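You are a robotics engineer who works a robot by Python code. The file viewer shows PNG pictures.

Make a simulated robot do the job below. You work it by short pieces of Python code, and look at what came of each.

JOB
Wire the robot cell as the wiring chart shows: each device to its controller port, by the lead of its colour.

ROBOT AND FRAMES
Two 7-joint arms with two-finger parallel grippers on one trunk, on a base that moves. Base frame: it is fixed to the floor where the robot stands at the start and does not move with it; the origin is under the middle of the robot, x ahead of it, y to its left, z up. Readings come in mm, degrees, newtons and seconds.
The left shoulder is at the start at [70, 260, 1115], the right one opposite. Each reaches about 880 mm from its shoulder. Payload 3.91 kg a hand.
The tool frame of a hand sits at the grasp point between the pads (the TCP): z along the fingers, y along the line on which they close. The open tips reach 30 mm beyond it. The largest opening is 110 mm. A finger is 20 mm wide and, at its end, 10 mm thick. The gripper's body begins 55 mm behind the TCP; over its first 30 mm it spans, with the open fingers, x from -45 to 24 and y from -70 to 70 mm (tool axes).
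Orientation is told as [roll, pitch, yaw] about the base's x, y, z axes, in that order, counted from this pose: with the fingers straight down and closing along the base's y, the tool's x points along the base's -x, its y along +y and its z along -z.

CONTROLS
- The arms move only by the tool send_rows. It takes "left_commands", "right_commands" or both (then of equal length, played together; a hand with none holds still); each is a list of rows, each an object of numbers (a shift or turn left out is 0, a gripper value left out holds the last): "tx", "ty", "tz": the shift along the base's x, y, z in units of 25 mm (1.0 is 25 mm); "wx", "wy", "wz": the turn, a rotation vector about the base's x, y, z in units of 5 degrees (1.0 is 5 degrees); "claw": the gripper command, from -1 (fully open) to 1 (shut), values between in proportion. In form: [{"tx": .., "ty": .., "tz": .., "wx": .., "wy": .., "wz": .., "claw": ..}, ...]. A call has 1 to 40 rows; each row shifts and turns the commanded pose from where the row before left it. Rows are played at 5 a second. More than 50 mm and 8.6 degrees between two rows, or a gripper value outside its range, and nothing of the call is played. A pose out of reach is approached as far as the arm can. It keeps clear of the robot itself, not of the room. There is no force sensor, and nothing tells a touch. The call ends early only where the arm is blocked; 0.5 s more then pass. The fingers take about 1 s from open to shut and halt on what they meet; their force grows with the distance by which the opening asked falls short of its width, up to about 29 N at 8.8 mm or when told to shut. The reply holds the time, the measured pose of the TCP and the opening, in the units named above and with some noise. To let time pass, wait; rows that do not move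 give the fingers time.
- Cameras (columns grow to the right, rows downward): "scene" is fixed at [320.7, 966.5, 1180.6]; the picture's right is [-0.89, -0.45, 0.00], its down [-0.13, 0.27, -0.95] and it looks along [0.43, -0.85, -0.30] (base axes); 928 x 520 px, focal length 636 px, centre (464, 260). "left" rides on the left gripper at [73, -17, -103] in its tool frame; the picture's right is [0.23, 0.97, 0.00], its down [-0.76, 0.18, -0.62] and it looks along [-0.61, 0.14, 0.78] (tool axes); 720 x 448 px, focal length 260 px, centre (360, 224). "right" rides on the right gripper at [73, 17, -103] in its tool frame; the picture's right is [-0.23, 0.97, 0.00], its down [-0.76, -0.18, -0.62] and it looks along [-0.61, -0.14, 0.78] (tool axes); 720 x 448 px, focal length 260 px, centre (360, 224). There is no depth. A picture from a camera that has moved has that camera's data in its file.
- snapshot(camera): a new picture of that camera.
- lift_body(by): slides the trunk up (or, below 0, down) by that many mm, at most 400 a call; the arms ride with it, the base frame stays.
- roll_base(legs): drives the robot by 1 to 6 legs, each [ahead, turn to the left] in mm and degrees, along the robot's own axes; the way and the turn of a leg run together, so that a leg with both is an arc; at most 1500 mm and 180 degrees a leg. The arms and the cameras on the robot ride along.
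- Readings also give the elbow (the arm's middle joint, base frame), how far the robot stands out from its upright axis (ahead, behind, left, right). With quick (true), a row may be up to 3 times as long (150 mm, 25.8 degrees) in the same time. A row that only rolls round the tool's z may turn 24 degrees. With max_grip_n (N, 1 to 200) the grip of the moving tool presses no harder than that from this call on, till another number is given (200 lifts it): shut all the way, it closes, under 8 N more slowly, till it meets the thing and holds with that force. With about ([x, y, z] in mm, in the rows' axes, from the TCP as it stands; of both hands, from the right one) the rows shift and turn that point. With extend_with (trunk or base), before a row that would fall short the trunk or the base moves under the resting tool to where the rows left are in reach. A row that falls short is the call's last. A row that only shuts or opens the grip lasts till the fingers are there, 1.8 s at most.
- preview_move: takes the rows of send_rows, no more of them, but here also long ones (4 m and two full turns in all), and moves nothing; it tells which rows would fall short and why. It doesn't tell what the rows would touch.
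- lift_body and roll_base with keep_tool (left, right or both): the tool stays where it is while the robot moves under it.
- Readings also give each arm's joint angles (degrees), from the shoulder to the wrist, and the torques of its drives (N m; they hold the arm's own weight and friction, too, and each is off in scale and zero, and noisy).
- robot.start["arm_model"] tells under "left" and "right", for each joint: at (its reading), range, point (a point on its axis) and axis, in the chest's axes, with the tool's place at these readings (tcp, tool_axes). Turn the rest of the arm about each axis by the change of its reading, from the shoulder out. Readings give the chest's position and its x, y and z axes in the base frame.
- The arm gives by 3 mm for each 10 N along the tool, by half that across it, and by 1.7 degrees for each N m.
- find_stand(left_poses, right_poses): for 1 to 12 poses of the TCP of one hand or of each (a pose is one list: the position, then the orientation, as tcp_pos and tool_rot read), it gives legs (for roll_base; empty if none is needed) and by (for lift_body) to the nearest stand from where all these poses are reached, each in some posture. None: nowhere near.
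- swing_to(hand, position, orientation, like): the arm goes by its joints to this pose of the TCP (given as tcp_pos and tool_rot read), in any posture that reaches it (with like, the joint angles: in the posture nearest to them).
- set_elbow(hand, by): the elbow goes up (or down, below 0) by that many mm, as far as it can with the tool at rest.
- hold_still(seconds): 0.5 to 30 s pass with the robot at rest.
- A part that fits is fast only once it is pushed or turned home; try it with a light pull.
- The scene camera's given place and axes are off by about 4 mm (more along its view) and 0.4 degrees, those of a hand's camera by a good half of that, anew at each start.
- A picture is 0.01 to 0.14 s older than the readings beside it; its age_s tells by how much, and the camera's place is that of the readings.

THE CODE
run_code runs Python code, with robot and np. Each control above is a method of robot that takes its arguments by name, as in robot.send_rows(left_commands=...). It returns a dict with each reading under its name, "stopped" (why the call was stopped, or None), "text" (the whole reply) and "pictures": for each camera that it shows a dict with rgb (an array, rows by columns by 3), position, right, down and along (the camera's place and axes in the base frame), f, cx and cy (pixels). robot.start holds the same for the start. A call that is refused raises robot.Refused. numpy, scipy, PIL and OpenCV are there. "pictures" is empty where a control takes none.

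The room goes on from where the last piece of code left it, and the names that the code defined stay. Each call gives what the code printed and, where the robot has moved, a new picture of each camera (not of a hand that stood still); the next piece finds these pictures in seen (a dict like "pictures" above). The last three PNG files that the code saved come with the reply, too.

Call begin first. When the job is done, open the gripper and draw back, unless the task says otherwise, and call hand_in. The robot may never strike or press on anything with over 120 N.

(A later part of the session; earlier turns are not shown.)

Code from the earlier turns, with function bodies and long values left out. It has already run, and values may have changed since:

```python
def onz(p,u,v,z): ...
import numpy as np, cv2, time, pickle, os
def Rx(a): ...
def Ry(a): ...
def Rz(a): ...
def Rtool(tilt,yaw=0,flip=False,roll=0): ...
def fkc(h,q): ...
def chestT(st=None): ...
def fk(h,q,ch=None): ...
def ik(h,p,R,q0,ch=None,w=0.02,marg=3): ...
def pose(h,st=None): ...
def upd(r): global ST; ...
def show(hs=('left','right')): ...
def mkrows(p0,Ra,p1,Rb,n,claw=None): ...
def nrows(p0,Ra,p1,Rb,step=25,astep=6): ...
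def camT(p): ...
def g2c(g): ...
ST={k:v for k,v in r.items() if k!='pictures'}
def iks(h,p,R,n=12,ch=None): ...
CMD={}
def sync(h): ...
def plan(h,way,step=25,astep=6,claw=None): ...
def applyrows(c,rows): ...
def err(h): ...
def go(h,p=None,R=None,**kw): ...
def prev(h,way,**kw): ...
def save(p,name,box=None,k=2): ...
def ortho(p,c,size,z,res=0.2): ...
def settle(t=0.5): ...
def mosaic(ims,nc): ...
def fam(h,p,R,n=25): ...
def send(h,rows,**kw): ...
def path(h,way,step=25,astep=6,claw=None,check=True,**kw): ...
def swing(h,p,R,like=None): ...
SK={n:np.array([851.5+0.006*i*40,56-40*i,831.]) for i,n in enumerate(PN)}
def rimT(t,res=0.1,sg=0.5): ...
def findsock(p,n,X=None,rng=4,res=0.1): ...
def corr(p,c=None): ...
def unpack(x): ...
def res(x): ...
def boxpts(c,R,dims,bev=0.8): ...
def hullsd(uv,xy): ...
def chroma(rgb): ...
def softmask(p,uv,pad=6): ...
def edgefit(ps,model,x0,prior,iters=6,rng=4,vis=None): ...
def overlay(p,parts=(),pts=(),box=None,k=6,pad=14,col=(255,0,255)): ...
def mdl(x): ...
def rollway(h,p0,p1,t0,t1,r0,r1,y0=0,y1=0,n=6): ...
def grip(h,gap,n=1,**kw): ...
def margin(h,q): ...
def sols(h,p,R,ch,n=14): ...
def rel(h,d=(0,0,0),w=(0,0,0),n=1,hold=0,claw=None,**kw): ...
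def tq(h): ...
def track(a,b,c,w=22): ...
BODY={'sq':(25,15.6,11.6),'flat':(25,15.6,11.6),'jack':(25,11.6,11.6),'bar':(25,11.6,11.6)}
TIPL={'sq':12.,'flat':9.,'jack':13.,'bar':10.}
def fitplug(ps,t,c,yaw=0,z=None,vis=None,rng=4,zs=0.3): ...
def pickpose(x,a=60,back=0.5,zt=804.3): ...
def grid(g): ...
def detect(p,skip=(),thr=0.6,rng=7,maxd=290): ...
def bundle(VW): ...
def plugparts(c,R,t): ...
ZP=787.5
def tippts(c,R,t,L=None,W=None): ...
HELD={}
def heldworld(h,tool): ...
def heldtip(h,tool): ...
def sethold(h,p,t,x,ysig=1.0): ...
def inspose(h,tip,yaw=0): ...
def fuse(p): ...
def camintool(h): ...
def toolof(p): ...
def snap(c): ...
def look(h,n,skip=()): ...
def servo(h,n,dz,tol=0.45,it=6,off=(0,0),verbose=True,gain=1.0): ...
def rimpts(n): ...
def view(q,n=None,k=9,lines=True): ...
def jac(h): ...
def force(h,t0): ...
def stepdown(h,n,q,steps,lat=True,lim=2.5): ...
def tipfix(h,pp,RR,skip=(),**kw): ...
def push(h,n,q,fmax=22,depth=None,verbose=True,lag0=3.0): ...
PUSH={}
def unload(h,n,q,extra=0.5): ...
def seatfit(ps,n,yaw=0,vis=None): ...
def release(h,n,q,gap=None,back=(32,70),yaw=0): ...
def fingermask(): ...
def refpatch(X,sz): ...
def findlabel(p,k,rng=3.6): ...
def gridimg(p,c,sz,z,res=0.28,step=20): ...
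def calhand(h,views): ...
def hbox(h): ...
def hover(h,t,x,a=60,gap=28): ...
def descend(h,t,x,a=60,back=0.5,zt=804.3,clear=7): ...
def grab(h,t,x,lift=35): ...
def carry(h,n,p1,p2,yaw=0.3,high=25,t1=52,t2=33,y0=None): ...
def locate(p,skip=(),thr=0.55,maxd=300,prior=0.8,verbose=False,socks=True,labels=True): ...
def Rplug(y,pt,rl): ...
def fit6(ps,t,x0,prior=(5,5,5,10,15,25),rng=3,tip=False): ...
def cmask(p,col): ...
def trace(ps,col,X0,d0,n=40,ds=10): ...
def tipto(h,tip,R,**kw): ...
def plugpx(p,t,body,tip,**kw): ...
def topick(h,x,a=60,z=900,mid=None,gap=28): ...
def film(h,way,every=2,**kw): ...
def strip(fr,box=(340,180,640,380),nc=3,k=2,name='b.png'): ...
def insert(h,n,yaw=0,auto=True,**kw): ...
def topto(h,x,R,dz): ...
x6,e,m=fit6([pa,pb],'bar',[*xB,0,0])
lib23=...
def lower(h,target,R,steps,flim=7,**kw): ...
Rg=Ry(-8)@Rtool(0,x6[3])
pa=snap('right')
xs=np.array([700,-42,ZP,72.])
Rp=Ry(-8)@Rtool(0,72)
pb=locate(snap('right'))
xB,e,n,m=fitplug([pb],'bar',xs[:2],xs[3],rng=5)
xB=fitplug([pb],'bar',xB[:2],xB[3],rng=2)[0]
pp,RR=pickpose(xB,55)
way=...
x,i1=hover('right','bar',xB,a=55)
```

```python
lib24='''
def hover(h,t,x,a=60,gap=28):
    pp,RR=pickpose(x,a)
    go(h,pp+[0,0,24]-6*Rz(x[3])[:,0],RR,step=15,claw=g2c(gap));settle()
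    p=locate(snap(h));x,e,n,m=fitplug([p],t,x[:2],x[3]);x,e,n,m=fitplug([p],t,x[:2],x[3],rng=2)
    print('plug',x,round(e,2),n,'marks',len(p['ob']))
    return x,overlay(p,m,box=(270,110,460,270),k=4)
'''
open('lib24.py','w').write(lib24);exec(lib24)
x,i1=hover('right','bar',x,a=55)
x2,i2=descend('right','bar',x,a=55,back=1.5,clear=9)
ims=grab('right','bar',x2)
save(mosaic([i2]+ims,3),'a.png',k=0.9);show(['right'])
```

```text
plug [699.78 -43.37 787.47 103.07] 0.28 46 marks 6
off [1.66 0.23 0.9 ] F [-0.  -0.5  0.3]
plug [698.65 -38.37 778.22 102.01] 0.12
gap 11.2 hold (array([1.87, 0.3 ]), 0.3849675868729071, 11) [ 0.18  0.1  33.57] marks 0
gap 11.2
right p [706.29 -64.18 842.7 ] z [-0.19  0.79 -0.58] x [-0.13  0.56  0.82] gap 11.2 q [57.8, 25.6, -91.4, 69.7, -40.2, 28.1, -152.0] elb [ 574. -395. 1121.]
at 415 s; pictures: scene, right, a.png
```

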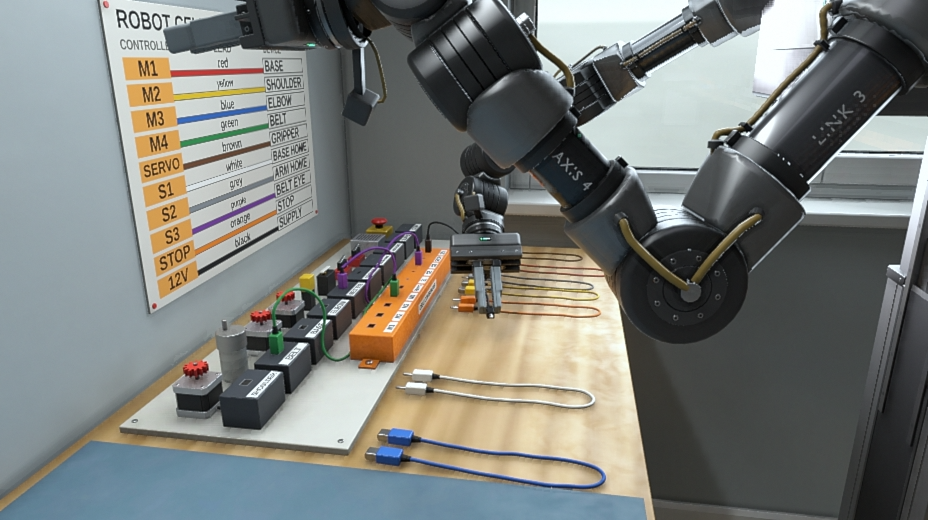

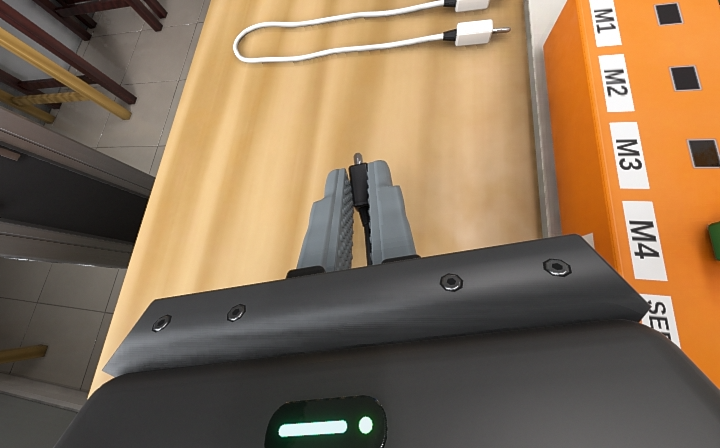

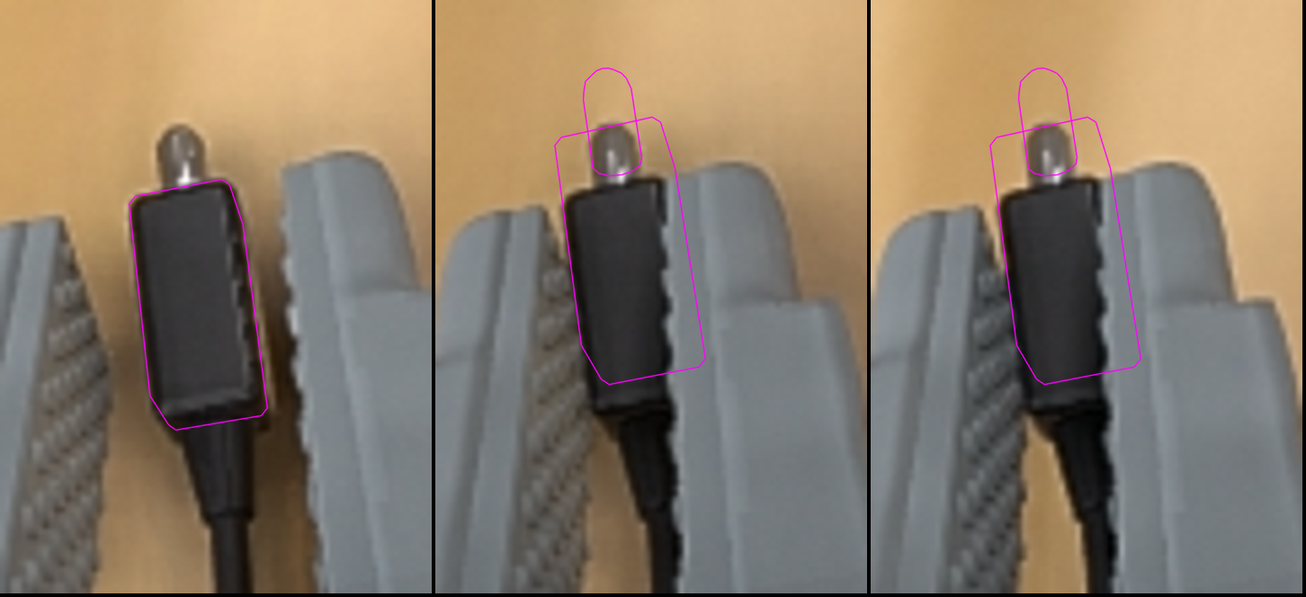

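```python
lib25='''
def fitplug(ps,t,c,yaw=0,z=None,vis=None,rng=4,zs=0.3):
    z=ZP if z is None else z
    if zs>1:
        m=lambda x:[boxpts(x[:3],Rz(x[3]),BODY[t])]
        x,e,n=edgefit(ps,m,[c[0],c[1],z,yaw],[8,8,zs,10],rng=rng,iters=7,vis=vis);return x,e,n,m(x)
    m=lambda x:[boxpts(np.array([x[0],x[1],z]),Rz(x[2]),BODY[t])]
    x,e,n=edgefit(ps,m,[c[0],c[1],yaw],[8,8,10],rng=rng,iters=7,vis=vis)
    return np.array([x[0],x[1],z,x[2]]),e,n,m(x)
LAST={}
def grab(h,t,x,lift=35):
    send(h,[dict(claw=1.0)]);settle();g=ST[h+'_finger_gap']
    P1=locate(snap(h));print('gap',g,'hold',sethold(h,P1,t,x),HELD[h]['c'],'marks',len(P1['ob']))
    rel(h,(0,0,lift),n=4,hold=1);P2=snap(h);print('gap',ST[h+'_finger_gap']);LAST.update(P1=P1,P2=P2)
    return [overlay(w,plugparts(*heldworld(h,toolof(w)),t),box=hbox(h),k=6) for w in (P1,P2)]
'''
open('lib25.py','w').write(lib25);exec(lib25)
w=locate(snap('right'));t,R=toolof(w);print(t,len(w['ob']))
w1=dict(w);w1['position']=w['position']+[0,0,807.0-t[2]]
print(sethold('right',w1,'bar',[699.8,-43.4]),HELD['right']['c'])
print(sethold('right',w1,'bar',heldworld('right',toolof(w1))[0]),HELD['right']['c'])
save(overlay(w,plugparts(*heldworld('right',toolof(w)),'bar'),box=hbox('right'),k=6),'b.png',k=1)
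```

```text
[704.92 -62.77 842.19] 10
(array([0.8 , 0.14]), 0.18311043587564063, 24) [-3.9  -0.06 28.27]
(array([0.  , 0.14]), 0.18767424085811435, 23) [-3.89 -0.06 28.27]
at 415 s; pictures: b.png
```

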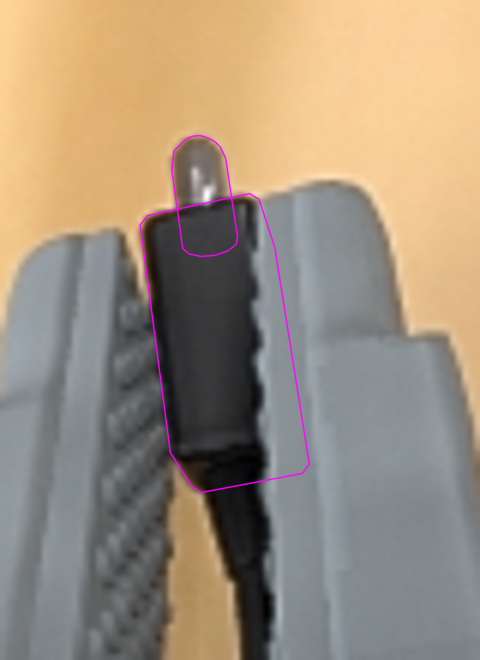

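```python
pi,Ri=inspose('right',SK['SUPPLY']+[0,0,40],-5)
way=[([715,-70,920],Rtool(50,95,True)),([735,-100,940],Rtool(48,45,True)),([755,-140,950],Rtool(45,0,True))]+rollway('right',[755,-140,950],[870,-360,1000],45,35,180,0,0,-5)+[(pi+[0,0,50],Ri),(pi,Ri)]
fr=film('right',way,astep=8,step=20);strip(fr,box=(340,130,600,350),nc=3,k=2);show(['right']);print(ST['stands out'])
```

```text
right p [ 734.16 -100.59  939.5 ] z [ 0.53  0.53 -0.67] x [0.48 0.46 0.75] gap 11.2 q [50.3, 39.6, -76.2, 111.8, -29.5, -37.4, -102.2] elb [ 524. -478. 1119.]
Traceback (most recent call last):
  File "code99", line 4, in <module>
    fr=film('right',way,astep=8,step=20);strip(fr,box=(340,130,600,350),nc=3,k=2);show(['right']);print(ST['stands out'])
  File "code89", line 9, in film
    if h=='right' and ST['stands out'][3]>535: show([h]);raise RuntimeError('elbow near wall')
                                                         ^^^^^^^^^^^^^^^^^^^^^^^^^^^^^^^^^^^^^
RuntimeError: elbow near wall
at 418 s; pictures: scene, right
```

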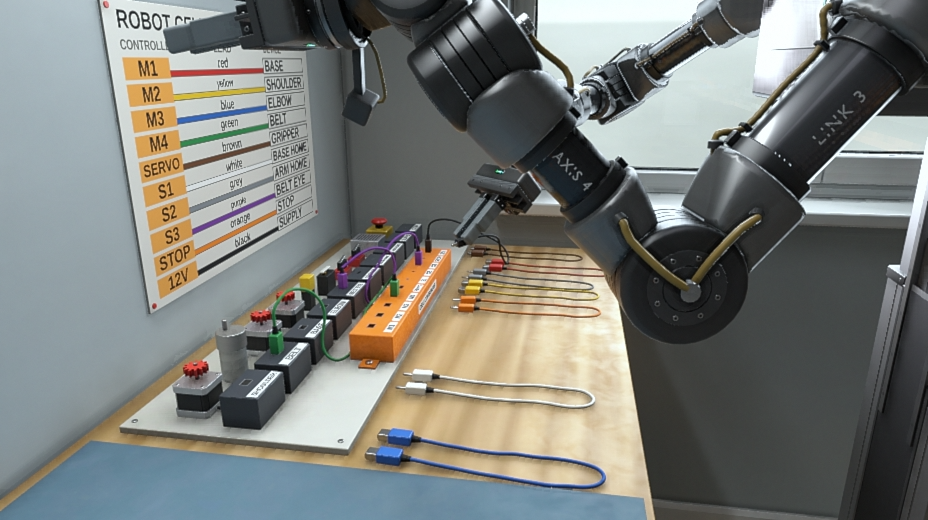

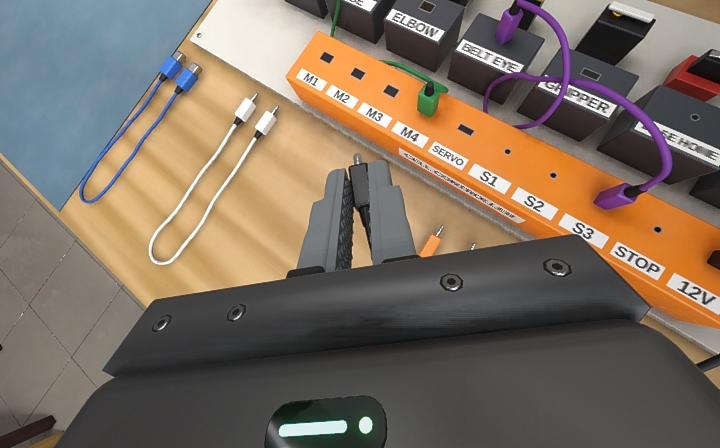

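```python
print(ST['stands out'])
r=upd(robot.set_elbow(hand='right',by=-110));show(['right']);print(ST['stands out'])
way=[([755,-90,945],Rtool(46,20,True)),([765,-110,950],Rtool(45,0,True))]+rollway('right',[765,-110,950],[870,-340,1000],45,35,180,0,0,-5)+[(pi+[0,0,50],Ri),(pi,Ri)]
fr=film('right',way,every=1,astep=8,step=20);strip(fr[1::2]+[],box=(340,130,600,350),nc=3,k=2);show(['right']);print(ST['stands out'])
```

```text
[726.0, 284.0, 371.0, 550.0]
right p [ 734.73 -100.45  939.6 ] z [ 0.53  0.52 -0.67] x [0.48 0.47 0.74] gap 11.2 q [25.6, 25.7, -32.7, 110.0, -56.8, -44.4, -117.2] elb [ 451. -408. 1010.]
[726.0, 284.0, 371.0, 486.0]
right p [ 928.96 -404.77  909.7 ] z [ 0.57 -0.05 -0.82] x [-0.81  0.07 -0.58] gap 11.2 q [41.5, -3.6, 29.6, 65.2, 21.9, -66.0, -45.3] elb [ 547. -252. 1048.]
[747.0, 284.0, 371.0, 461.0]
at 432 s; pictures: scene, right, b.png
```

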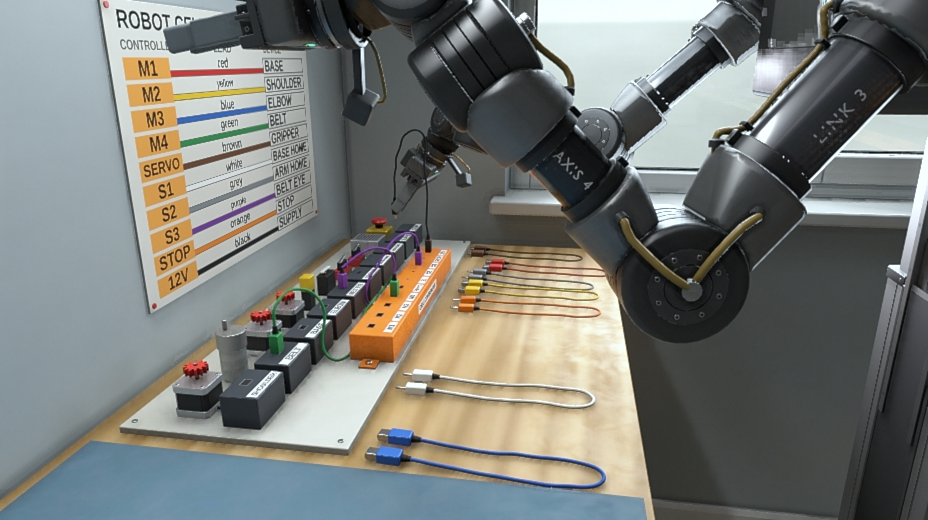

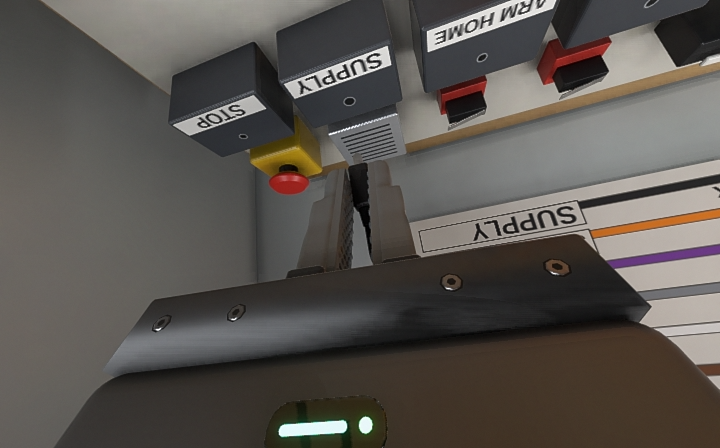

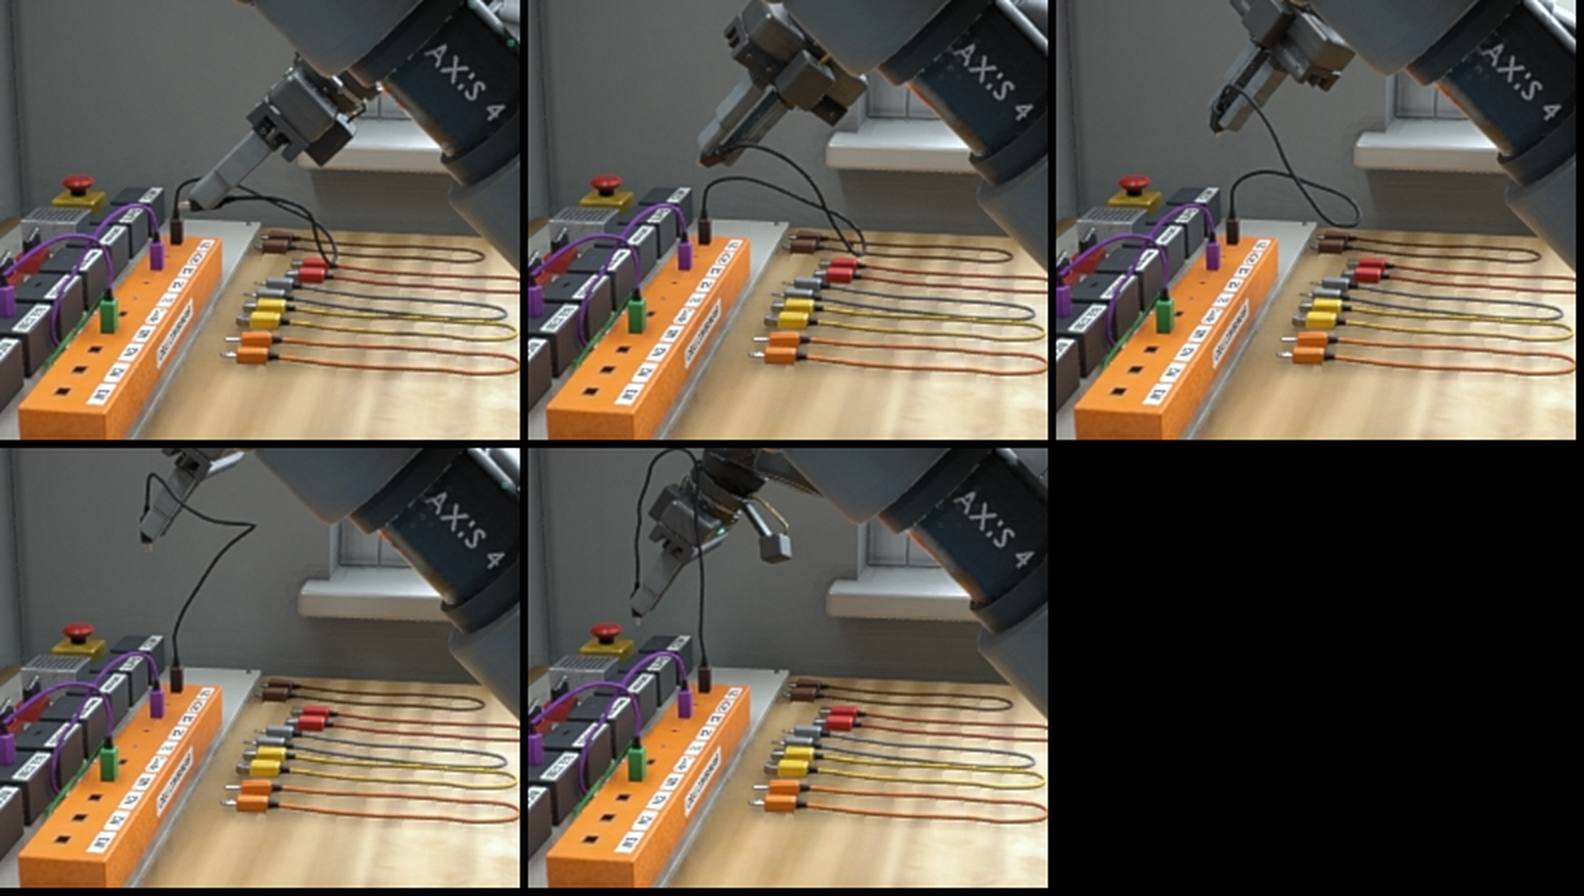

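```python
q=servo('right','SUPPLY',22,tol=2,it=2)
q,state=insert('right','SUPPLY',yaw=-5);show(['right'])
```

```text
servo [ 0.47  0.25 37.86] 10
  servo [-0.59  0.67 22.13] 13
above [-0.21  0.09  4.24] 12
  tip [-0.2  0.4  3.4] cmd [-0.1  0.   2.7] F [ 0. -1.  0.] 12
  tip [0.  0.3 2.5] cmd [ 0.1 -0.3  1.2] F [-0. -1.  1.] 12
  tip [0.3 0.4 0.7] cmd [ 0.1 -0.5 -0.3] F [-1.  0.  1.] 12
  tip [ 0.1  0.3 -0.5] cmd [-0.1 -0.7 -1.8] F [-3. -2.  1.] 12
  tip [ 0.2  0.3 -1.5] cmd [-0.1 -0.7 -3.3] F [-2. -1.  1.] 12
  tip [ 0.2  0.3 -2.5] cmd [-0.1 -0.7 -4.8] F [-3. -1. -0.] 12
  tip [ 0.1  0.3 -2.9] cmd [-0.1 -0.7 -6.3] F [-4. -1. -0.] 12
held up at the mouth [ 0.1   0.31 -2.94]
right p [ 926.84 -404.87  870.9 ] z [ 0.58 -0.05 -0.81] x [-0.81  0.07 -0.59] gap 11.2 q [40.9, -3.9, 34.2, 59.4, 16.5, -58.8, -44.2] elb [ 545. -252. 1041.]
at 441 s; pictures: scene, right, a.png
```

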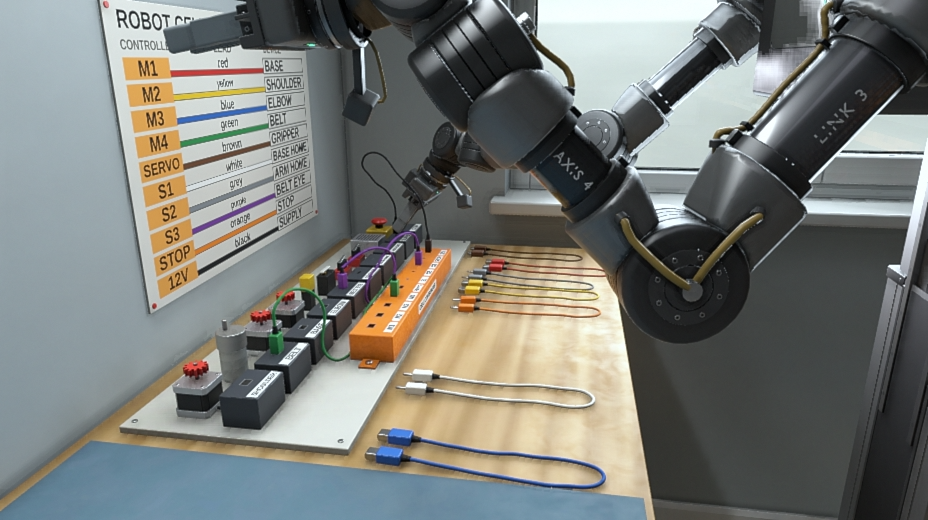

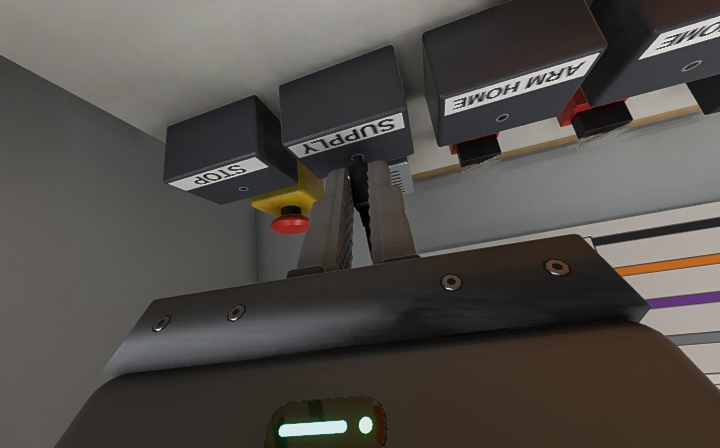

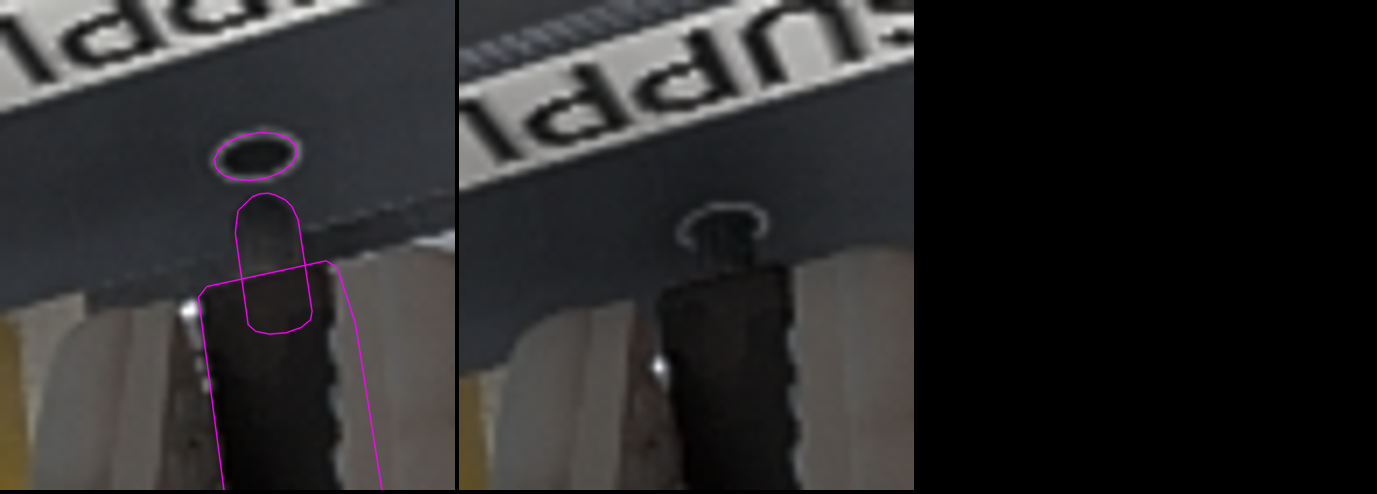

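```python
lib26='''
def push(h,n,q,fmax=22,depth=None,verbose=False,lag0=3.5,resume=False):
    D=depth or TIPL[HELD[h]['t']]-0.35
    if not resume: PUSH.update(E0=q['e']-CMD[h][0],t0=tq(h))
    E0,t0=PUSH['E0'],PUSH['t0'];state='?';last=[q['e'][2]];log=[]
    for i in range(30):
        e=q['e']
        d=np.array([-e[0],-e[1],0])*(0.7 if e[2]>0.6 and len(q['ob'])>=3 else 0)
        rel(h,d+[0,0,-(1.5 if e[2]>-2.5 else 2.0)],hold=1);q=look(h,n,skip=[n]);ex=E0+CMD[h][0];F=force(h,t0);e=q['e']
        if verbose: print('  tip',e.round(1),'cmd',ex.round(1),'F',F.round(0),len(q['ob']))
        last.append(e[2]);log.append('%.1f/%.0fN'%(e[2],-F[2]))
        if e[2]>-1.8 and e[2]-ex[2]>lag0: state='held up at the mouth';break
        if e[2]<-(D-0.7) and e[2]-ex[2]>7 and abs(last[-1]-last[-2])<0.3: state='home';break
        if F[2]<-fmax or e[2]-ex[2]>13: state='force limit';break
    print(' '.join(log));print(state,q['e'],'marks',len(q['ob']),'F',F.round(1));return q,state
'''
open('lib26.py','w').write(lib26);exec(lib26)
q,state=push('right','SUPPLY',q,resume=True)
ims=[view(q,'SUPPLY',6,False)]
if state=='home': ims.append(release('right','SUPPLY',q,yaw=-5))
save(mosaic(ims,2),'a.png',k=1);show(['right'])
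```

```text
-3.8/4N -5.0/6N -5.4/8N -5.9/10N -9.9/7N -9.9/7N
home [ 0.26  0.23 -9.88] marks 12 F [-2.3 -1.7 -6.8]
unloaded [ 0.17  0.25 -9.92] [-1.8  0.1  2.7]
gap under body [ 0.1  -7.86 -0.02] 0.15017381619794107 13
right p [ 870.17 -401.23  947.6 ] z [ 0.58 -0.05 -0.82] x [-0.81  0.07 -0.58] gap 21.1 q [33.0, -3.2, 21.8, 85.9, 29.6, -80.3, -47.0] elb [ 508. -250. 1010.]
at 449 s; pictures: scene, right, a.png
```

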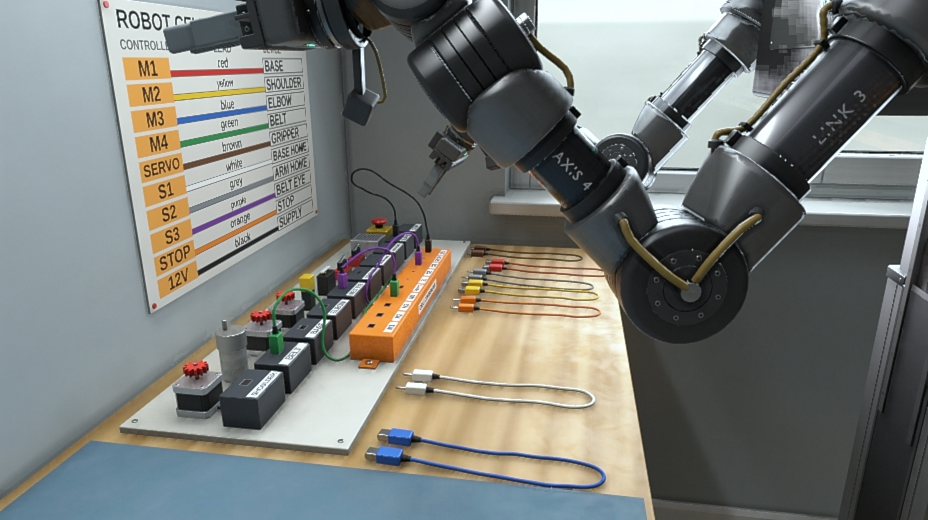

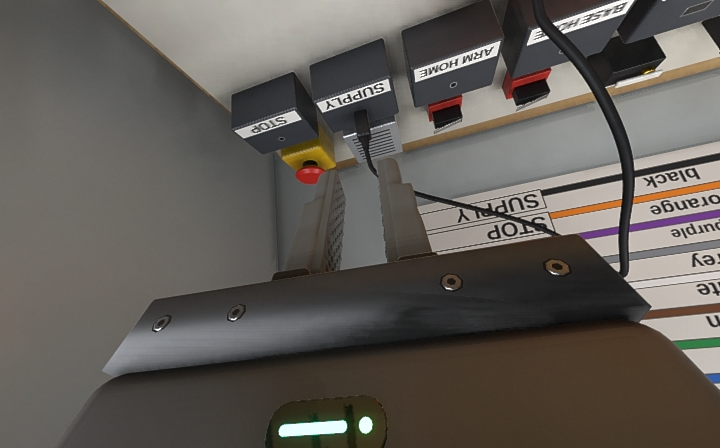

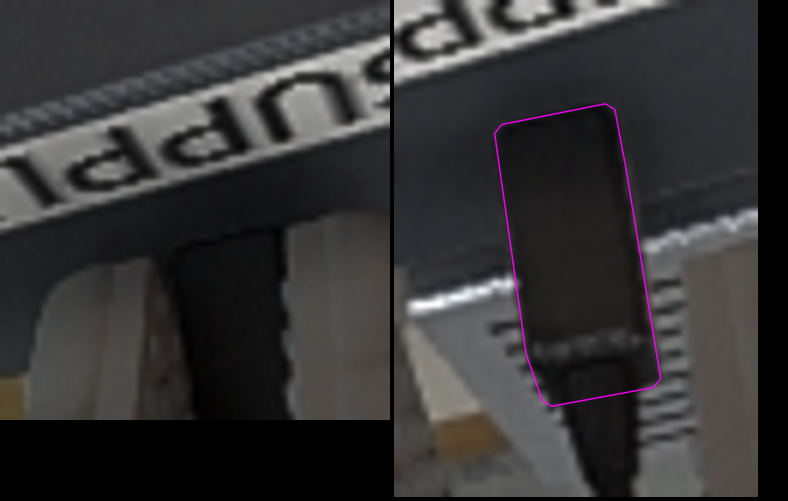

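```python
c0,C0=chestT()
for dz in(0,-100):
    for v in(104,139):
        p_,R_=pickpose([768,v,ZP,1]);print(dz,v,' | '.join(str(q.round().astype(int).tolist())+str(fk('right',q,(c0+[0,0,dz],C0))[2][3].round().astype(int).tolist()) for q in sols('right',p_,R_,(c0+[0,0,dz],C0),10)))
pp,RR=pickpose([768,104,ZP,1]);sync('right');m=np.array([800,-120,1000.])
way=[([810,-380,1020],Rtool(50,0)),(m,Rtool(45,0))]+rollway('right',m,[pp[0]+5,pp[1],900],45,58,0,180)+[(pp,RR)]
print(prev('right',way,step=45,astep=8.5))
```

```text
0 104 [26, -16, -82, 49, 54, -43, -144][436, -127, 995] | [50, -11, -119, 60, 12, -73, -73][548, -157, 1068]
0 139 [32, -20, -95, 40, 46, -52, -125][458, -101, 1019] | [40, -17, -109, 46, 32, -64, -101][498, -119, 1038] | [49, -17, -118, 51, 7, -71, -70][533, -119, 1069]
-100 104 [55, -6, -112, 79, 29, -85, -97][577, -189, 992] | [60, -7, -106, 79, -23, -85, -51][594, -180, 1020]
-100 139 [56, -11, -108, 73, 6, -84, -79][576, -158, 1001] | [58, -12, -106, 73, -16, -84, -59][583, -150, 1015]
every row is in reach
at 449 s; pictures: scene
```

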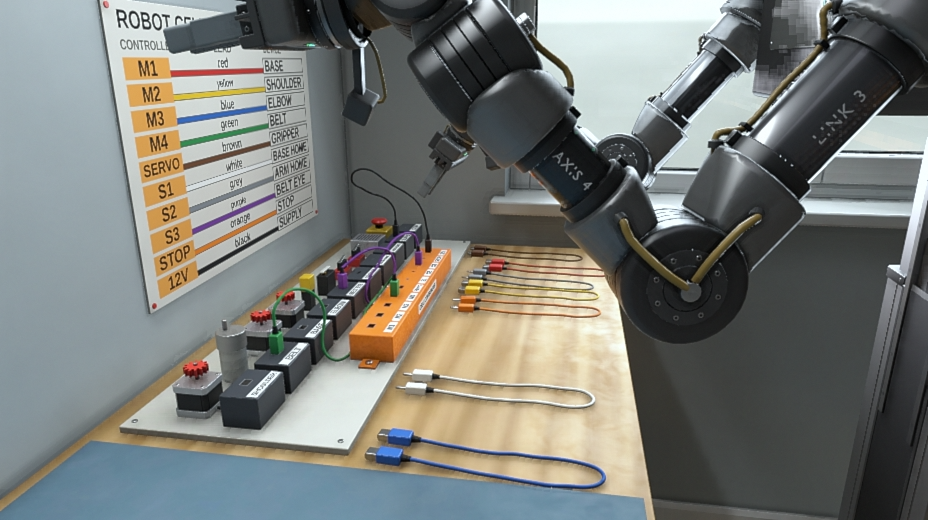

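```python
path('right',[([810,-380,1020],Rtool(50,0))],step=25)
xW=np.array([768,139.5,ZP,1.])
topick('right',xW,mid=[800,-120,1000])
x,i1=hover('right','jack',xW);show(['right'])
assert abs(x[1]-xW[1])<3 and abs(x[0]-xW[0])<3
x2,i2=descend('right','jack',x)
ims=grab('right','jack',x2)
save(mosaic([i2]+ims,3),'a.png',k=0.8)
```

```text
right p [752.4  142.83 901.9 ] z [ 0.85  0.02 -0.53] x [0.53 0.01 0.85] gap 28.0 q [55.7, -11.4, -104.3, 71.7, -2.2, -82.5, -74.3] elb [ 573. -153. 1101.]
plug [768.37 140.26 787.5    0.75] 0.12 45 marks 3
right p [740.52 139.83 826.8 ] z [ 0.87  0.01 -0.5 ] x [0.5  0.   0.87] gap 28.0 q [51.7, -15.9, -116.9, 58.4, 3.0, -75.6, -67.3] elb [ 548. -127. 1085.]
off [ 0.24 -0.54  0.54] F [-1.  -0.7  1.5]
plug [768.17 140.23 787.5    0.23] 0.09
gap 10.7 hold (array([-0.32,  0.28]), 0.17601013784138034, 27) [-4.47  0.08 27.13] marks 0
gap 10.7
at 465 s; pictures: scene, right, a.png
```

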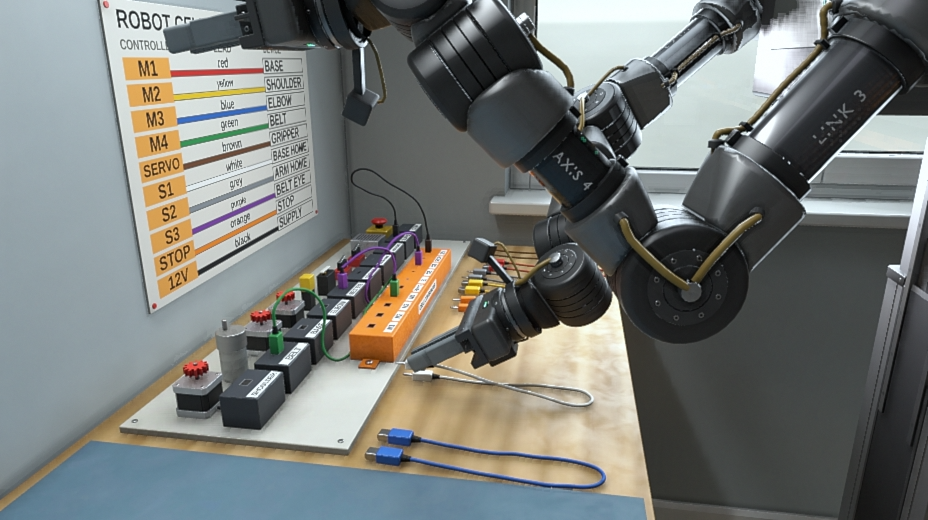

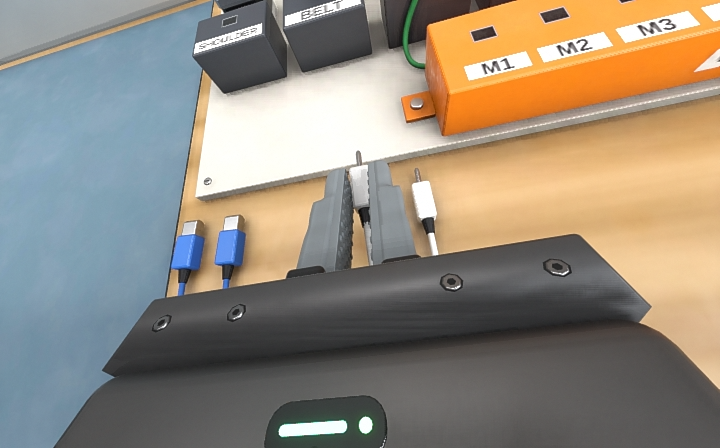

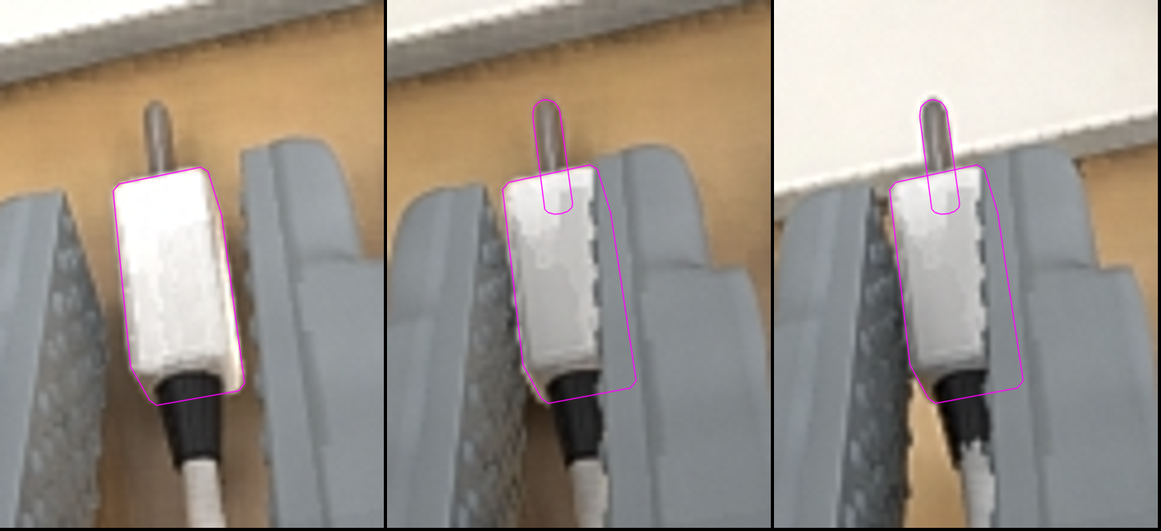

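```python
pi,Ri=inspose('right',SK['S1']+[0,0,25],0.3)
way=[([690,110,870],Rtool(55,0,True))]+rollway('right',[690,110,870],[740,-100,910],55,35,180,0)+[([795,-147,915],Ri),(pi,Ri)]
fr=film('right',way,astep=8,step=20);strip(fr[1:],box=(330,190,630,420),nc=4,k=1.5);show(['right'])
q,state=insert('right','S1');show(['right'])
```

```text
right p [ 839.08 -149.92  903.7 ] z [ 0.51  0.   -0.86] x [-0.86 -0.   -0.51] gap 10.7 q [25.9, -5.8, -22.0, 85.4, 46.2, -80.4, -24.0] elb [ 468. -211.  993.]
above [-0.09  0.05  3.72] 24
1.8/1N 0.2/0N -0.6/0N -1.7/1N -2.9/3N -4.5/1N -6.7/2N -7.9/3N -8.4/5N -9.4/5N -9.9/9N -13.6/7N -13.9/8N -13.9/8N
home [ -0.08   0.26 -13.91] marks 23 F [-8.7  0.7 -7.6]
unloaded [ -0.17   0.26 -13.94] [ 0.6 -0.2 -1.6]
gap under body [0.34 3.51 0.09] 0.0901266542887671 25
right p [ 783.25 -146.64  951.9 ] z [ 0.5   0.   -0.86] x [-0.86 -0.   -0.5 ] gap 20.8 q [29.6, 10.1, -45.5, 102.6, 55.0, -98.2, -8.7] elb [ 484. -302.  999.]
at 492 s; pictures: scene, right, b.png, a.png
```

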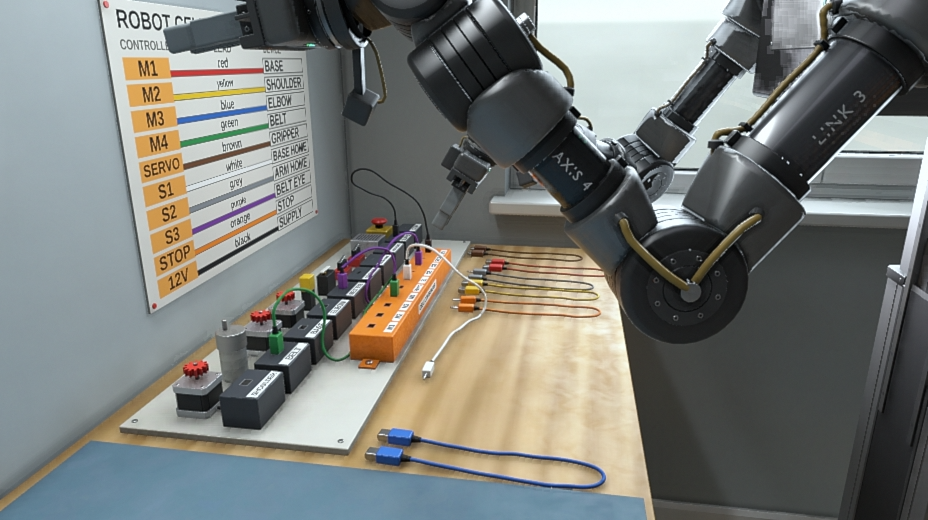

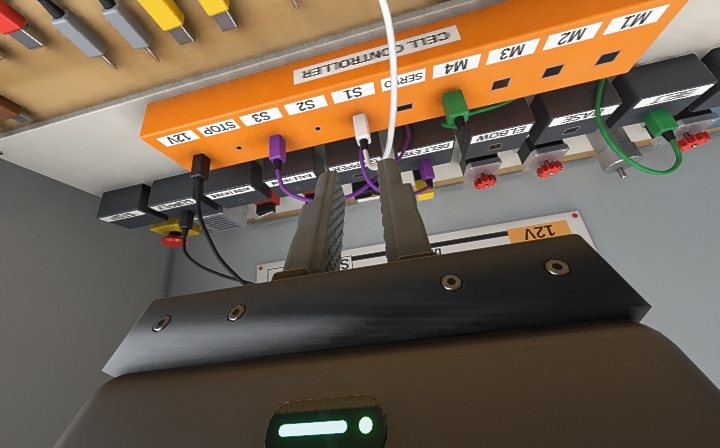

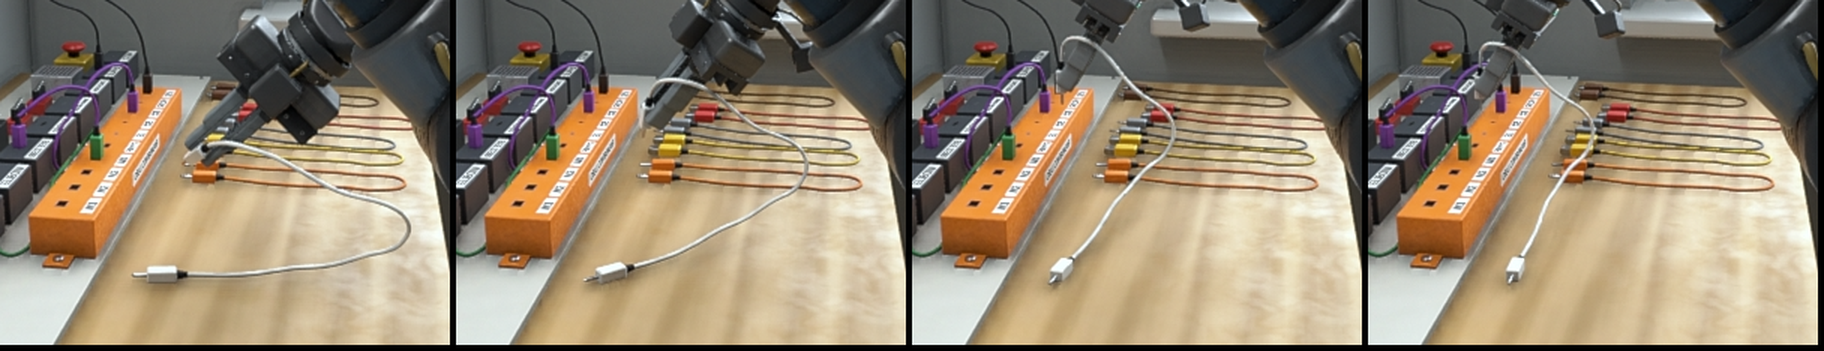

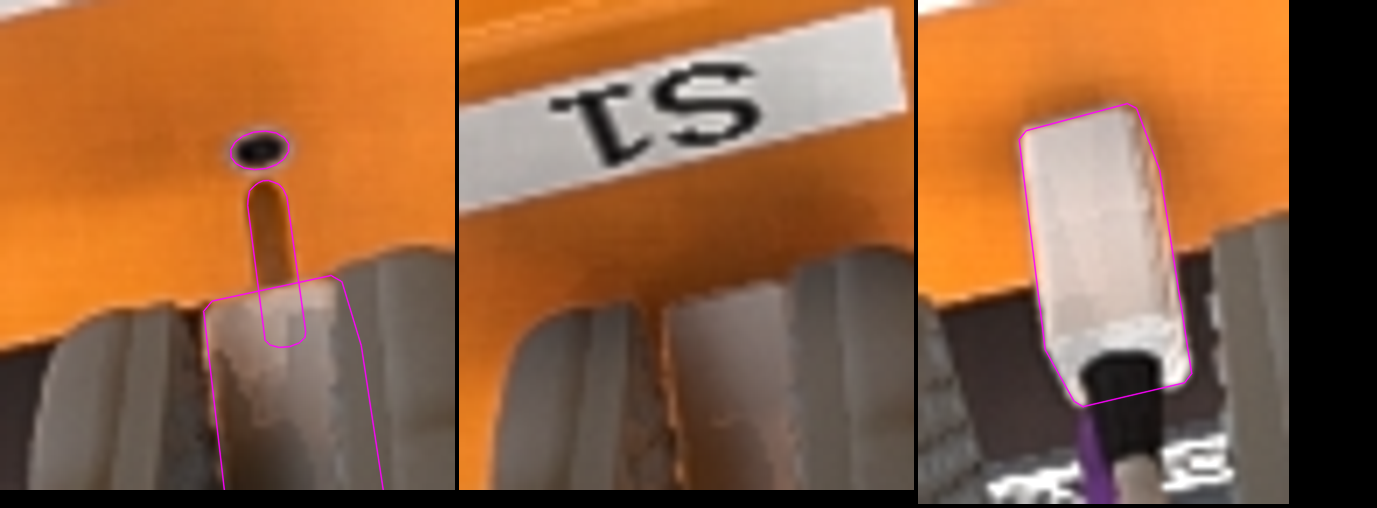

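```python
c0=onz(snap('scene'),428,369,790);print(c0)
m=np.array([790,-60,1000.])
way=[(m,Rtool(42,5))]+rollway('right',m,[750,60,930],42,48,0,180,5,30)
path('right',way,step=30,astep=8,claw=g2c(40));settle();pa=locate(snap('right'));show(['right'])
path('right',[([745,70,880],Rtool(52,72,True))],step=25,astep=8);settle();pb=locate(snap('right'));show(['right']);print(len(pa['ob']),len(pb['ob']),ST['stands out'])
save(mosaic([overlay(w,[],[c0],box=(230,60,490,280),k=3) for w in(pa,pb)],2),'a.png',k=1)
```

```text
[766.9   87.14 790.  ]
right p [753.69  57.51 930.5 ] z [ 0.64  0.37 -0.67] x [0.58 0.34 0.74] gap 39.8 q [45.0, 11.7, -72.3, 97.2, -24.5, -63.4, -103.5] elb [ 549. -306. 1053.]
right p [744.79  68.87 881.6 ] z [ 0.25  0.75 -0.61] x [0.19 0.58 0.79] gap 39.8 q [50.3, 16.3, -79.1, 81.6, -28.9, -12.9, -126.8] elb [ 565. -337. 1082.]
10 8 [726.0, 284.0, 371.0, 410.0]
at 501 s; pictures: scene, right, a.png
```

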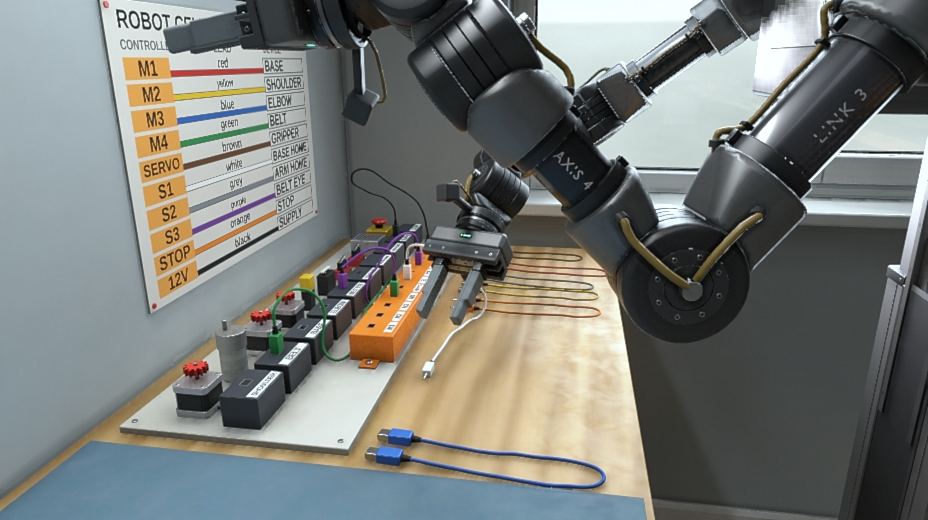

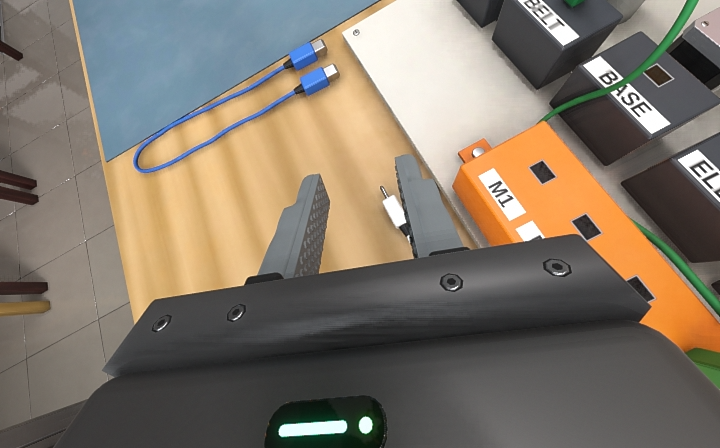

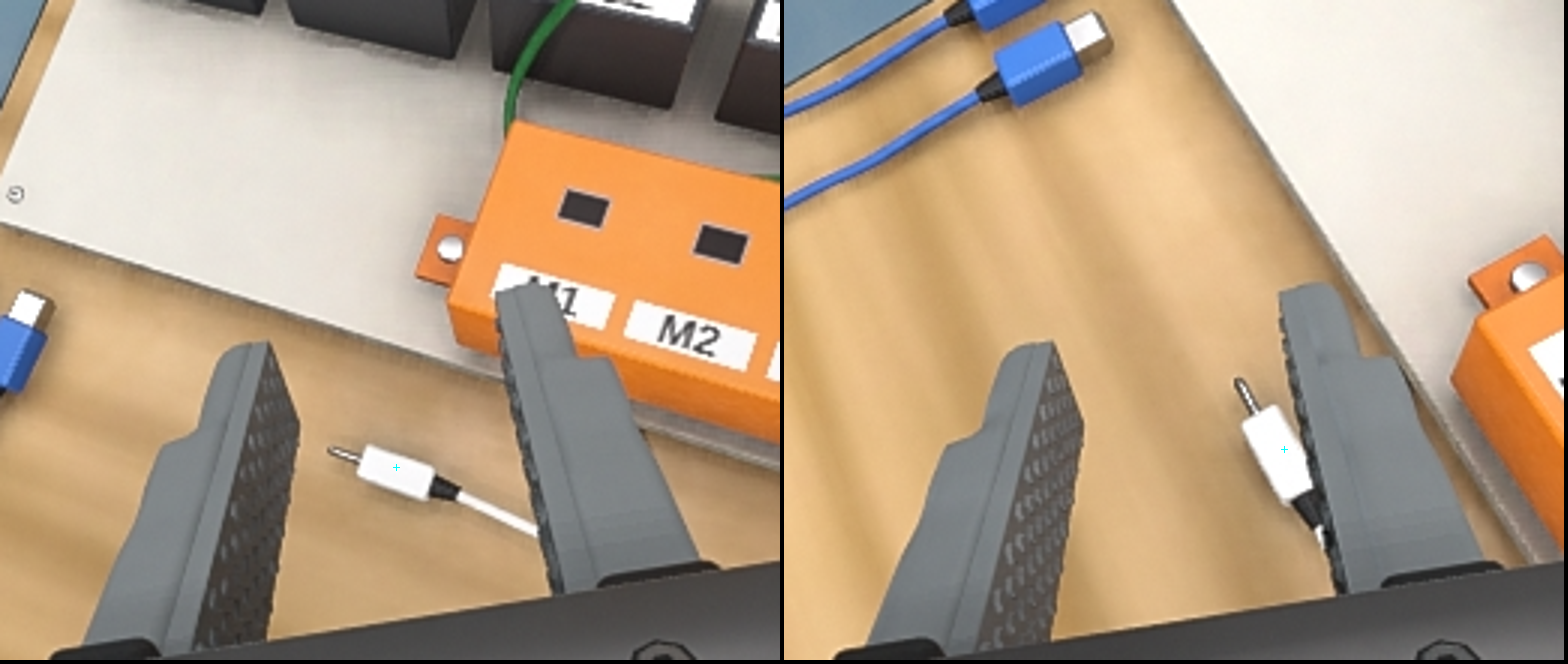

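```python
import inspect
show()
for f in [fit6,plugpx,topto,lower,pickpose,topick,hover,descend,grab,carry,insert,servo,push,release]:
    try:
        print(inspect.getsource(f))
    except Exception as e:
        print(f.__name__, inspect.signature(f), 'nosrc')
```

```text
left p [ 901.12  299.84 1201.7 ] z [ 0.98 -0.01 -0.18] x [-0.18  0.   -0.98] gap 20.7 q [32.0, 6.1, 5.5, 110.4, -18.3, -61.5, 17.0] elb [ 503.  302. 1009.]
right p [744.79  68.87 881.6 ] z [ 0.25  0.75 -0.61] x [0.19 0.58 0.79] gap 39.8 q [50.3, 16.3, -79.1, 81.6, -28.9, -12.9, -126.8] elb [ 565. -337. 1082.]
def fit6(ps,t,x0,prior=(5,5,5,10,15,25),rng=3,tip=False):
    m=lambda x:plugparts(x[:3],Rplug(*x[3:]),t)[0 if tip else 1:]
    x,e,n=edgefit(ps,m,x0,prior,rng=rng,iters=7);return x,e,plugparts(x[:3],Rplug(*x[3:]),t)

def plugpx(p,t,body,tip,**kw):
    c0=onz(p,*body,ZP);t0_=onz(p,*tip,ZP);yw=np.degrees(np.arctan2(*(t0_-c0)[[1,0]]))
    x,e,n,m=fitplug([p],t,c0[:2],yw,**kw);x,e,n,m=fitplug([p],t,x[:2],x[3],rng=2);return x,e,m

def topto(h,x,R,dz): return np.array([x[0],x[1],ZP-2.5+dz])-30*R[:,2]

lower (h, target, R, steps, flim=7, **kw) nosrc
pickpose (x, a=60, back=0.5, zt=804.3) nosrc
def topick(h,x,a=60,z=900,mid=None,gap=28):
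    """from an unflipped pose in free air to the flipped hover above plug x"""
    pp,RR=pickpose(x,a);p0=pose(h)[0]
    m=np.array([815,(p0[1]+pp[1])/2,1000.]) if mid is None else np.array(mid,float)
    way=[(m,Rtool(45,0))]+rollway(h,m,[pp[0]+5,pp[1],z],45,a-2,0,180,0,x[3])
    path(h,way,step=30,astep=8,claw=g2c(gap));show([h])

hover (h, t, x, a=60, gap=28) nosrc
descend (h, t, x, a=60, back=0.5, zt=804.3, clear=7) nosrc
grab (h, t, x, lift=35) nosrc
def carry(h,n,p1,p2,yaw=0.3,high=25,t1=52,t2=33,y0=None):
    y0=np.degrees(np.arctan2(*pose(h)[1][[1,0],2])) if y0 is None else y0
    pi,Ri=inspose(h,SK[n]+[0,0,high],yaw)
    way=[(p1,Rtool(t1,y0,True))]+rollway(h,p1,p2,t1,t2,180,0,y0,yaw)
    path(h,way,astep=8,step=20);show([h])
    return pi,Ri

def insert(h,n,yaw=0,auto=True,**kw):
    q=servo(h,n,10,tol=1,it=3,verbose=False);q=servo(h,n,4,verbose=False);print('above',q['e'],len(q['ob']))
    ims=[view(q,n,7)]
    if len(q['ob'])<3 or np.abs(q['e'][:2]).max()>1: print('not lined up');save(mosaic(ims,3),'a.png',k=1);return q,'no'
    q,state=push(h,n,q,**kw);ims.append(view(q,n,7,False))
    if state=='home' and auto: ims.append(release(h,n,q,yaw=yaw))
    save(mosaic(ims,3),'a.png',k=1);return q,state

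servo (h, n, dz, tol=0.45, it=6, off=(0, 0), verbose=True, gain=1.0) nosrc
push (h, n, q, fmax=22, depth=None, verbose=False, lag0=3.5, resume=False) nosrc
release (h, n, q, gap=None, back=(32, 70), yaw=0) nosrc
at 501 s; pictures: none, as the robot has not moved
```

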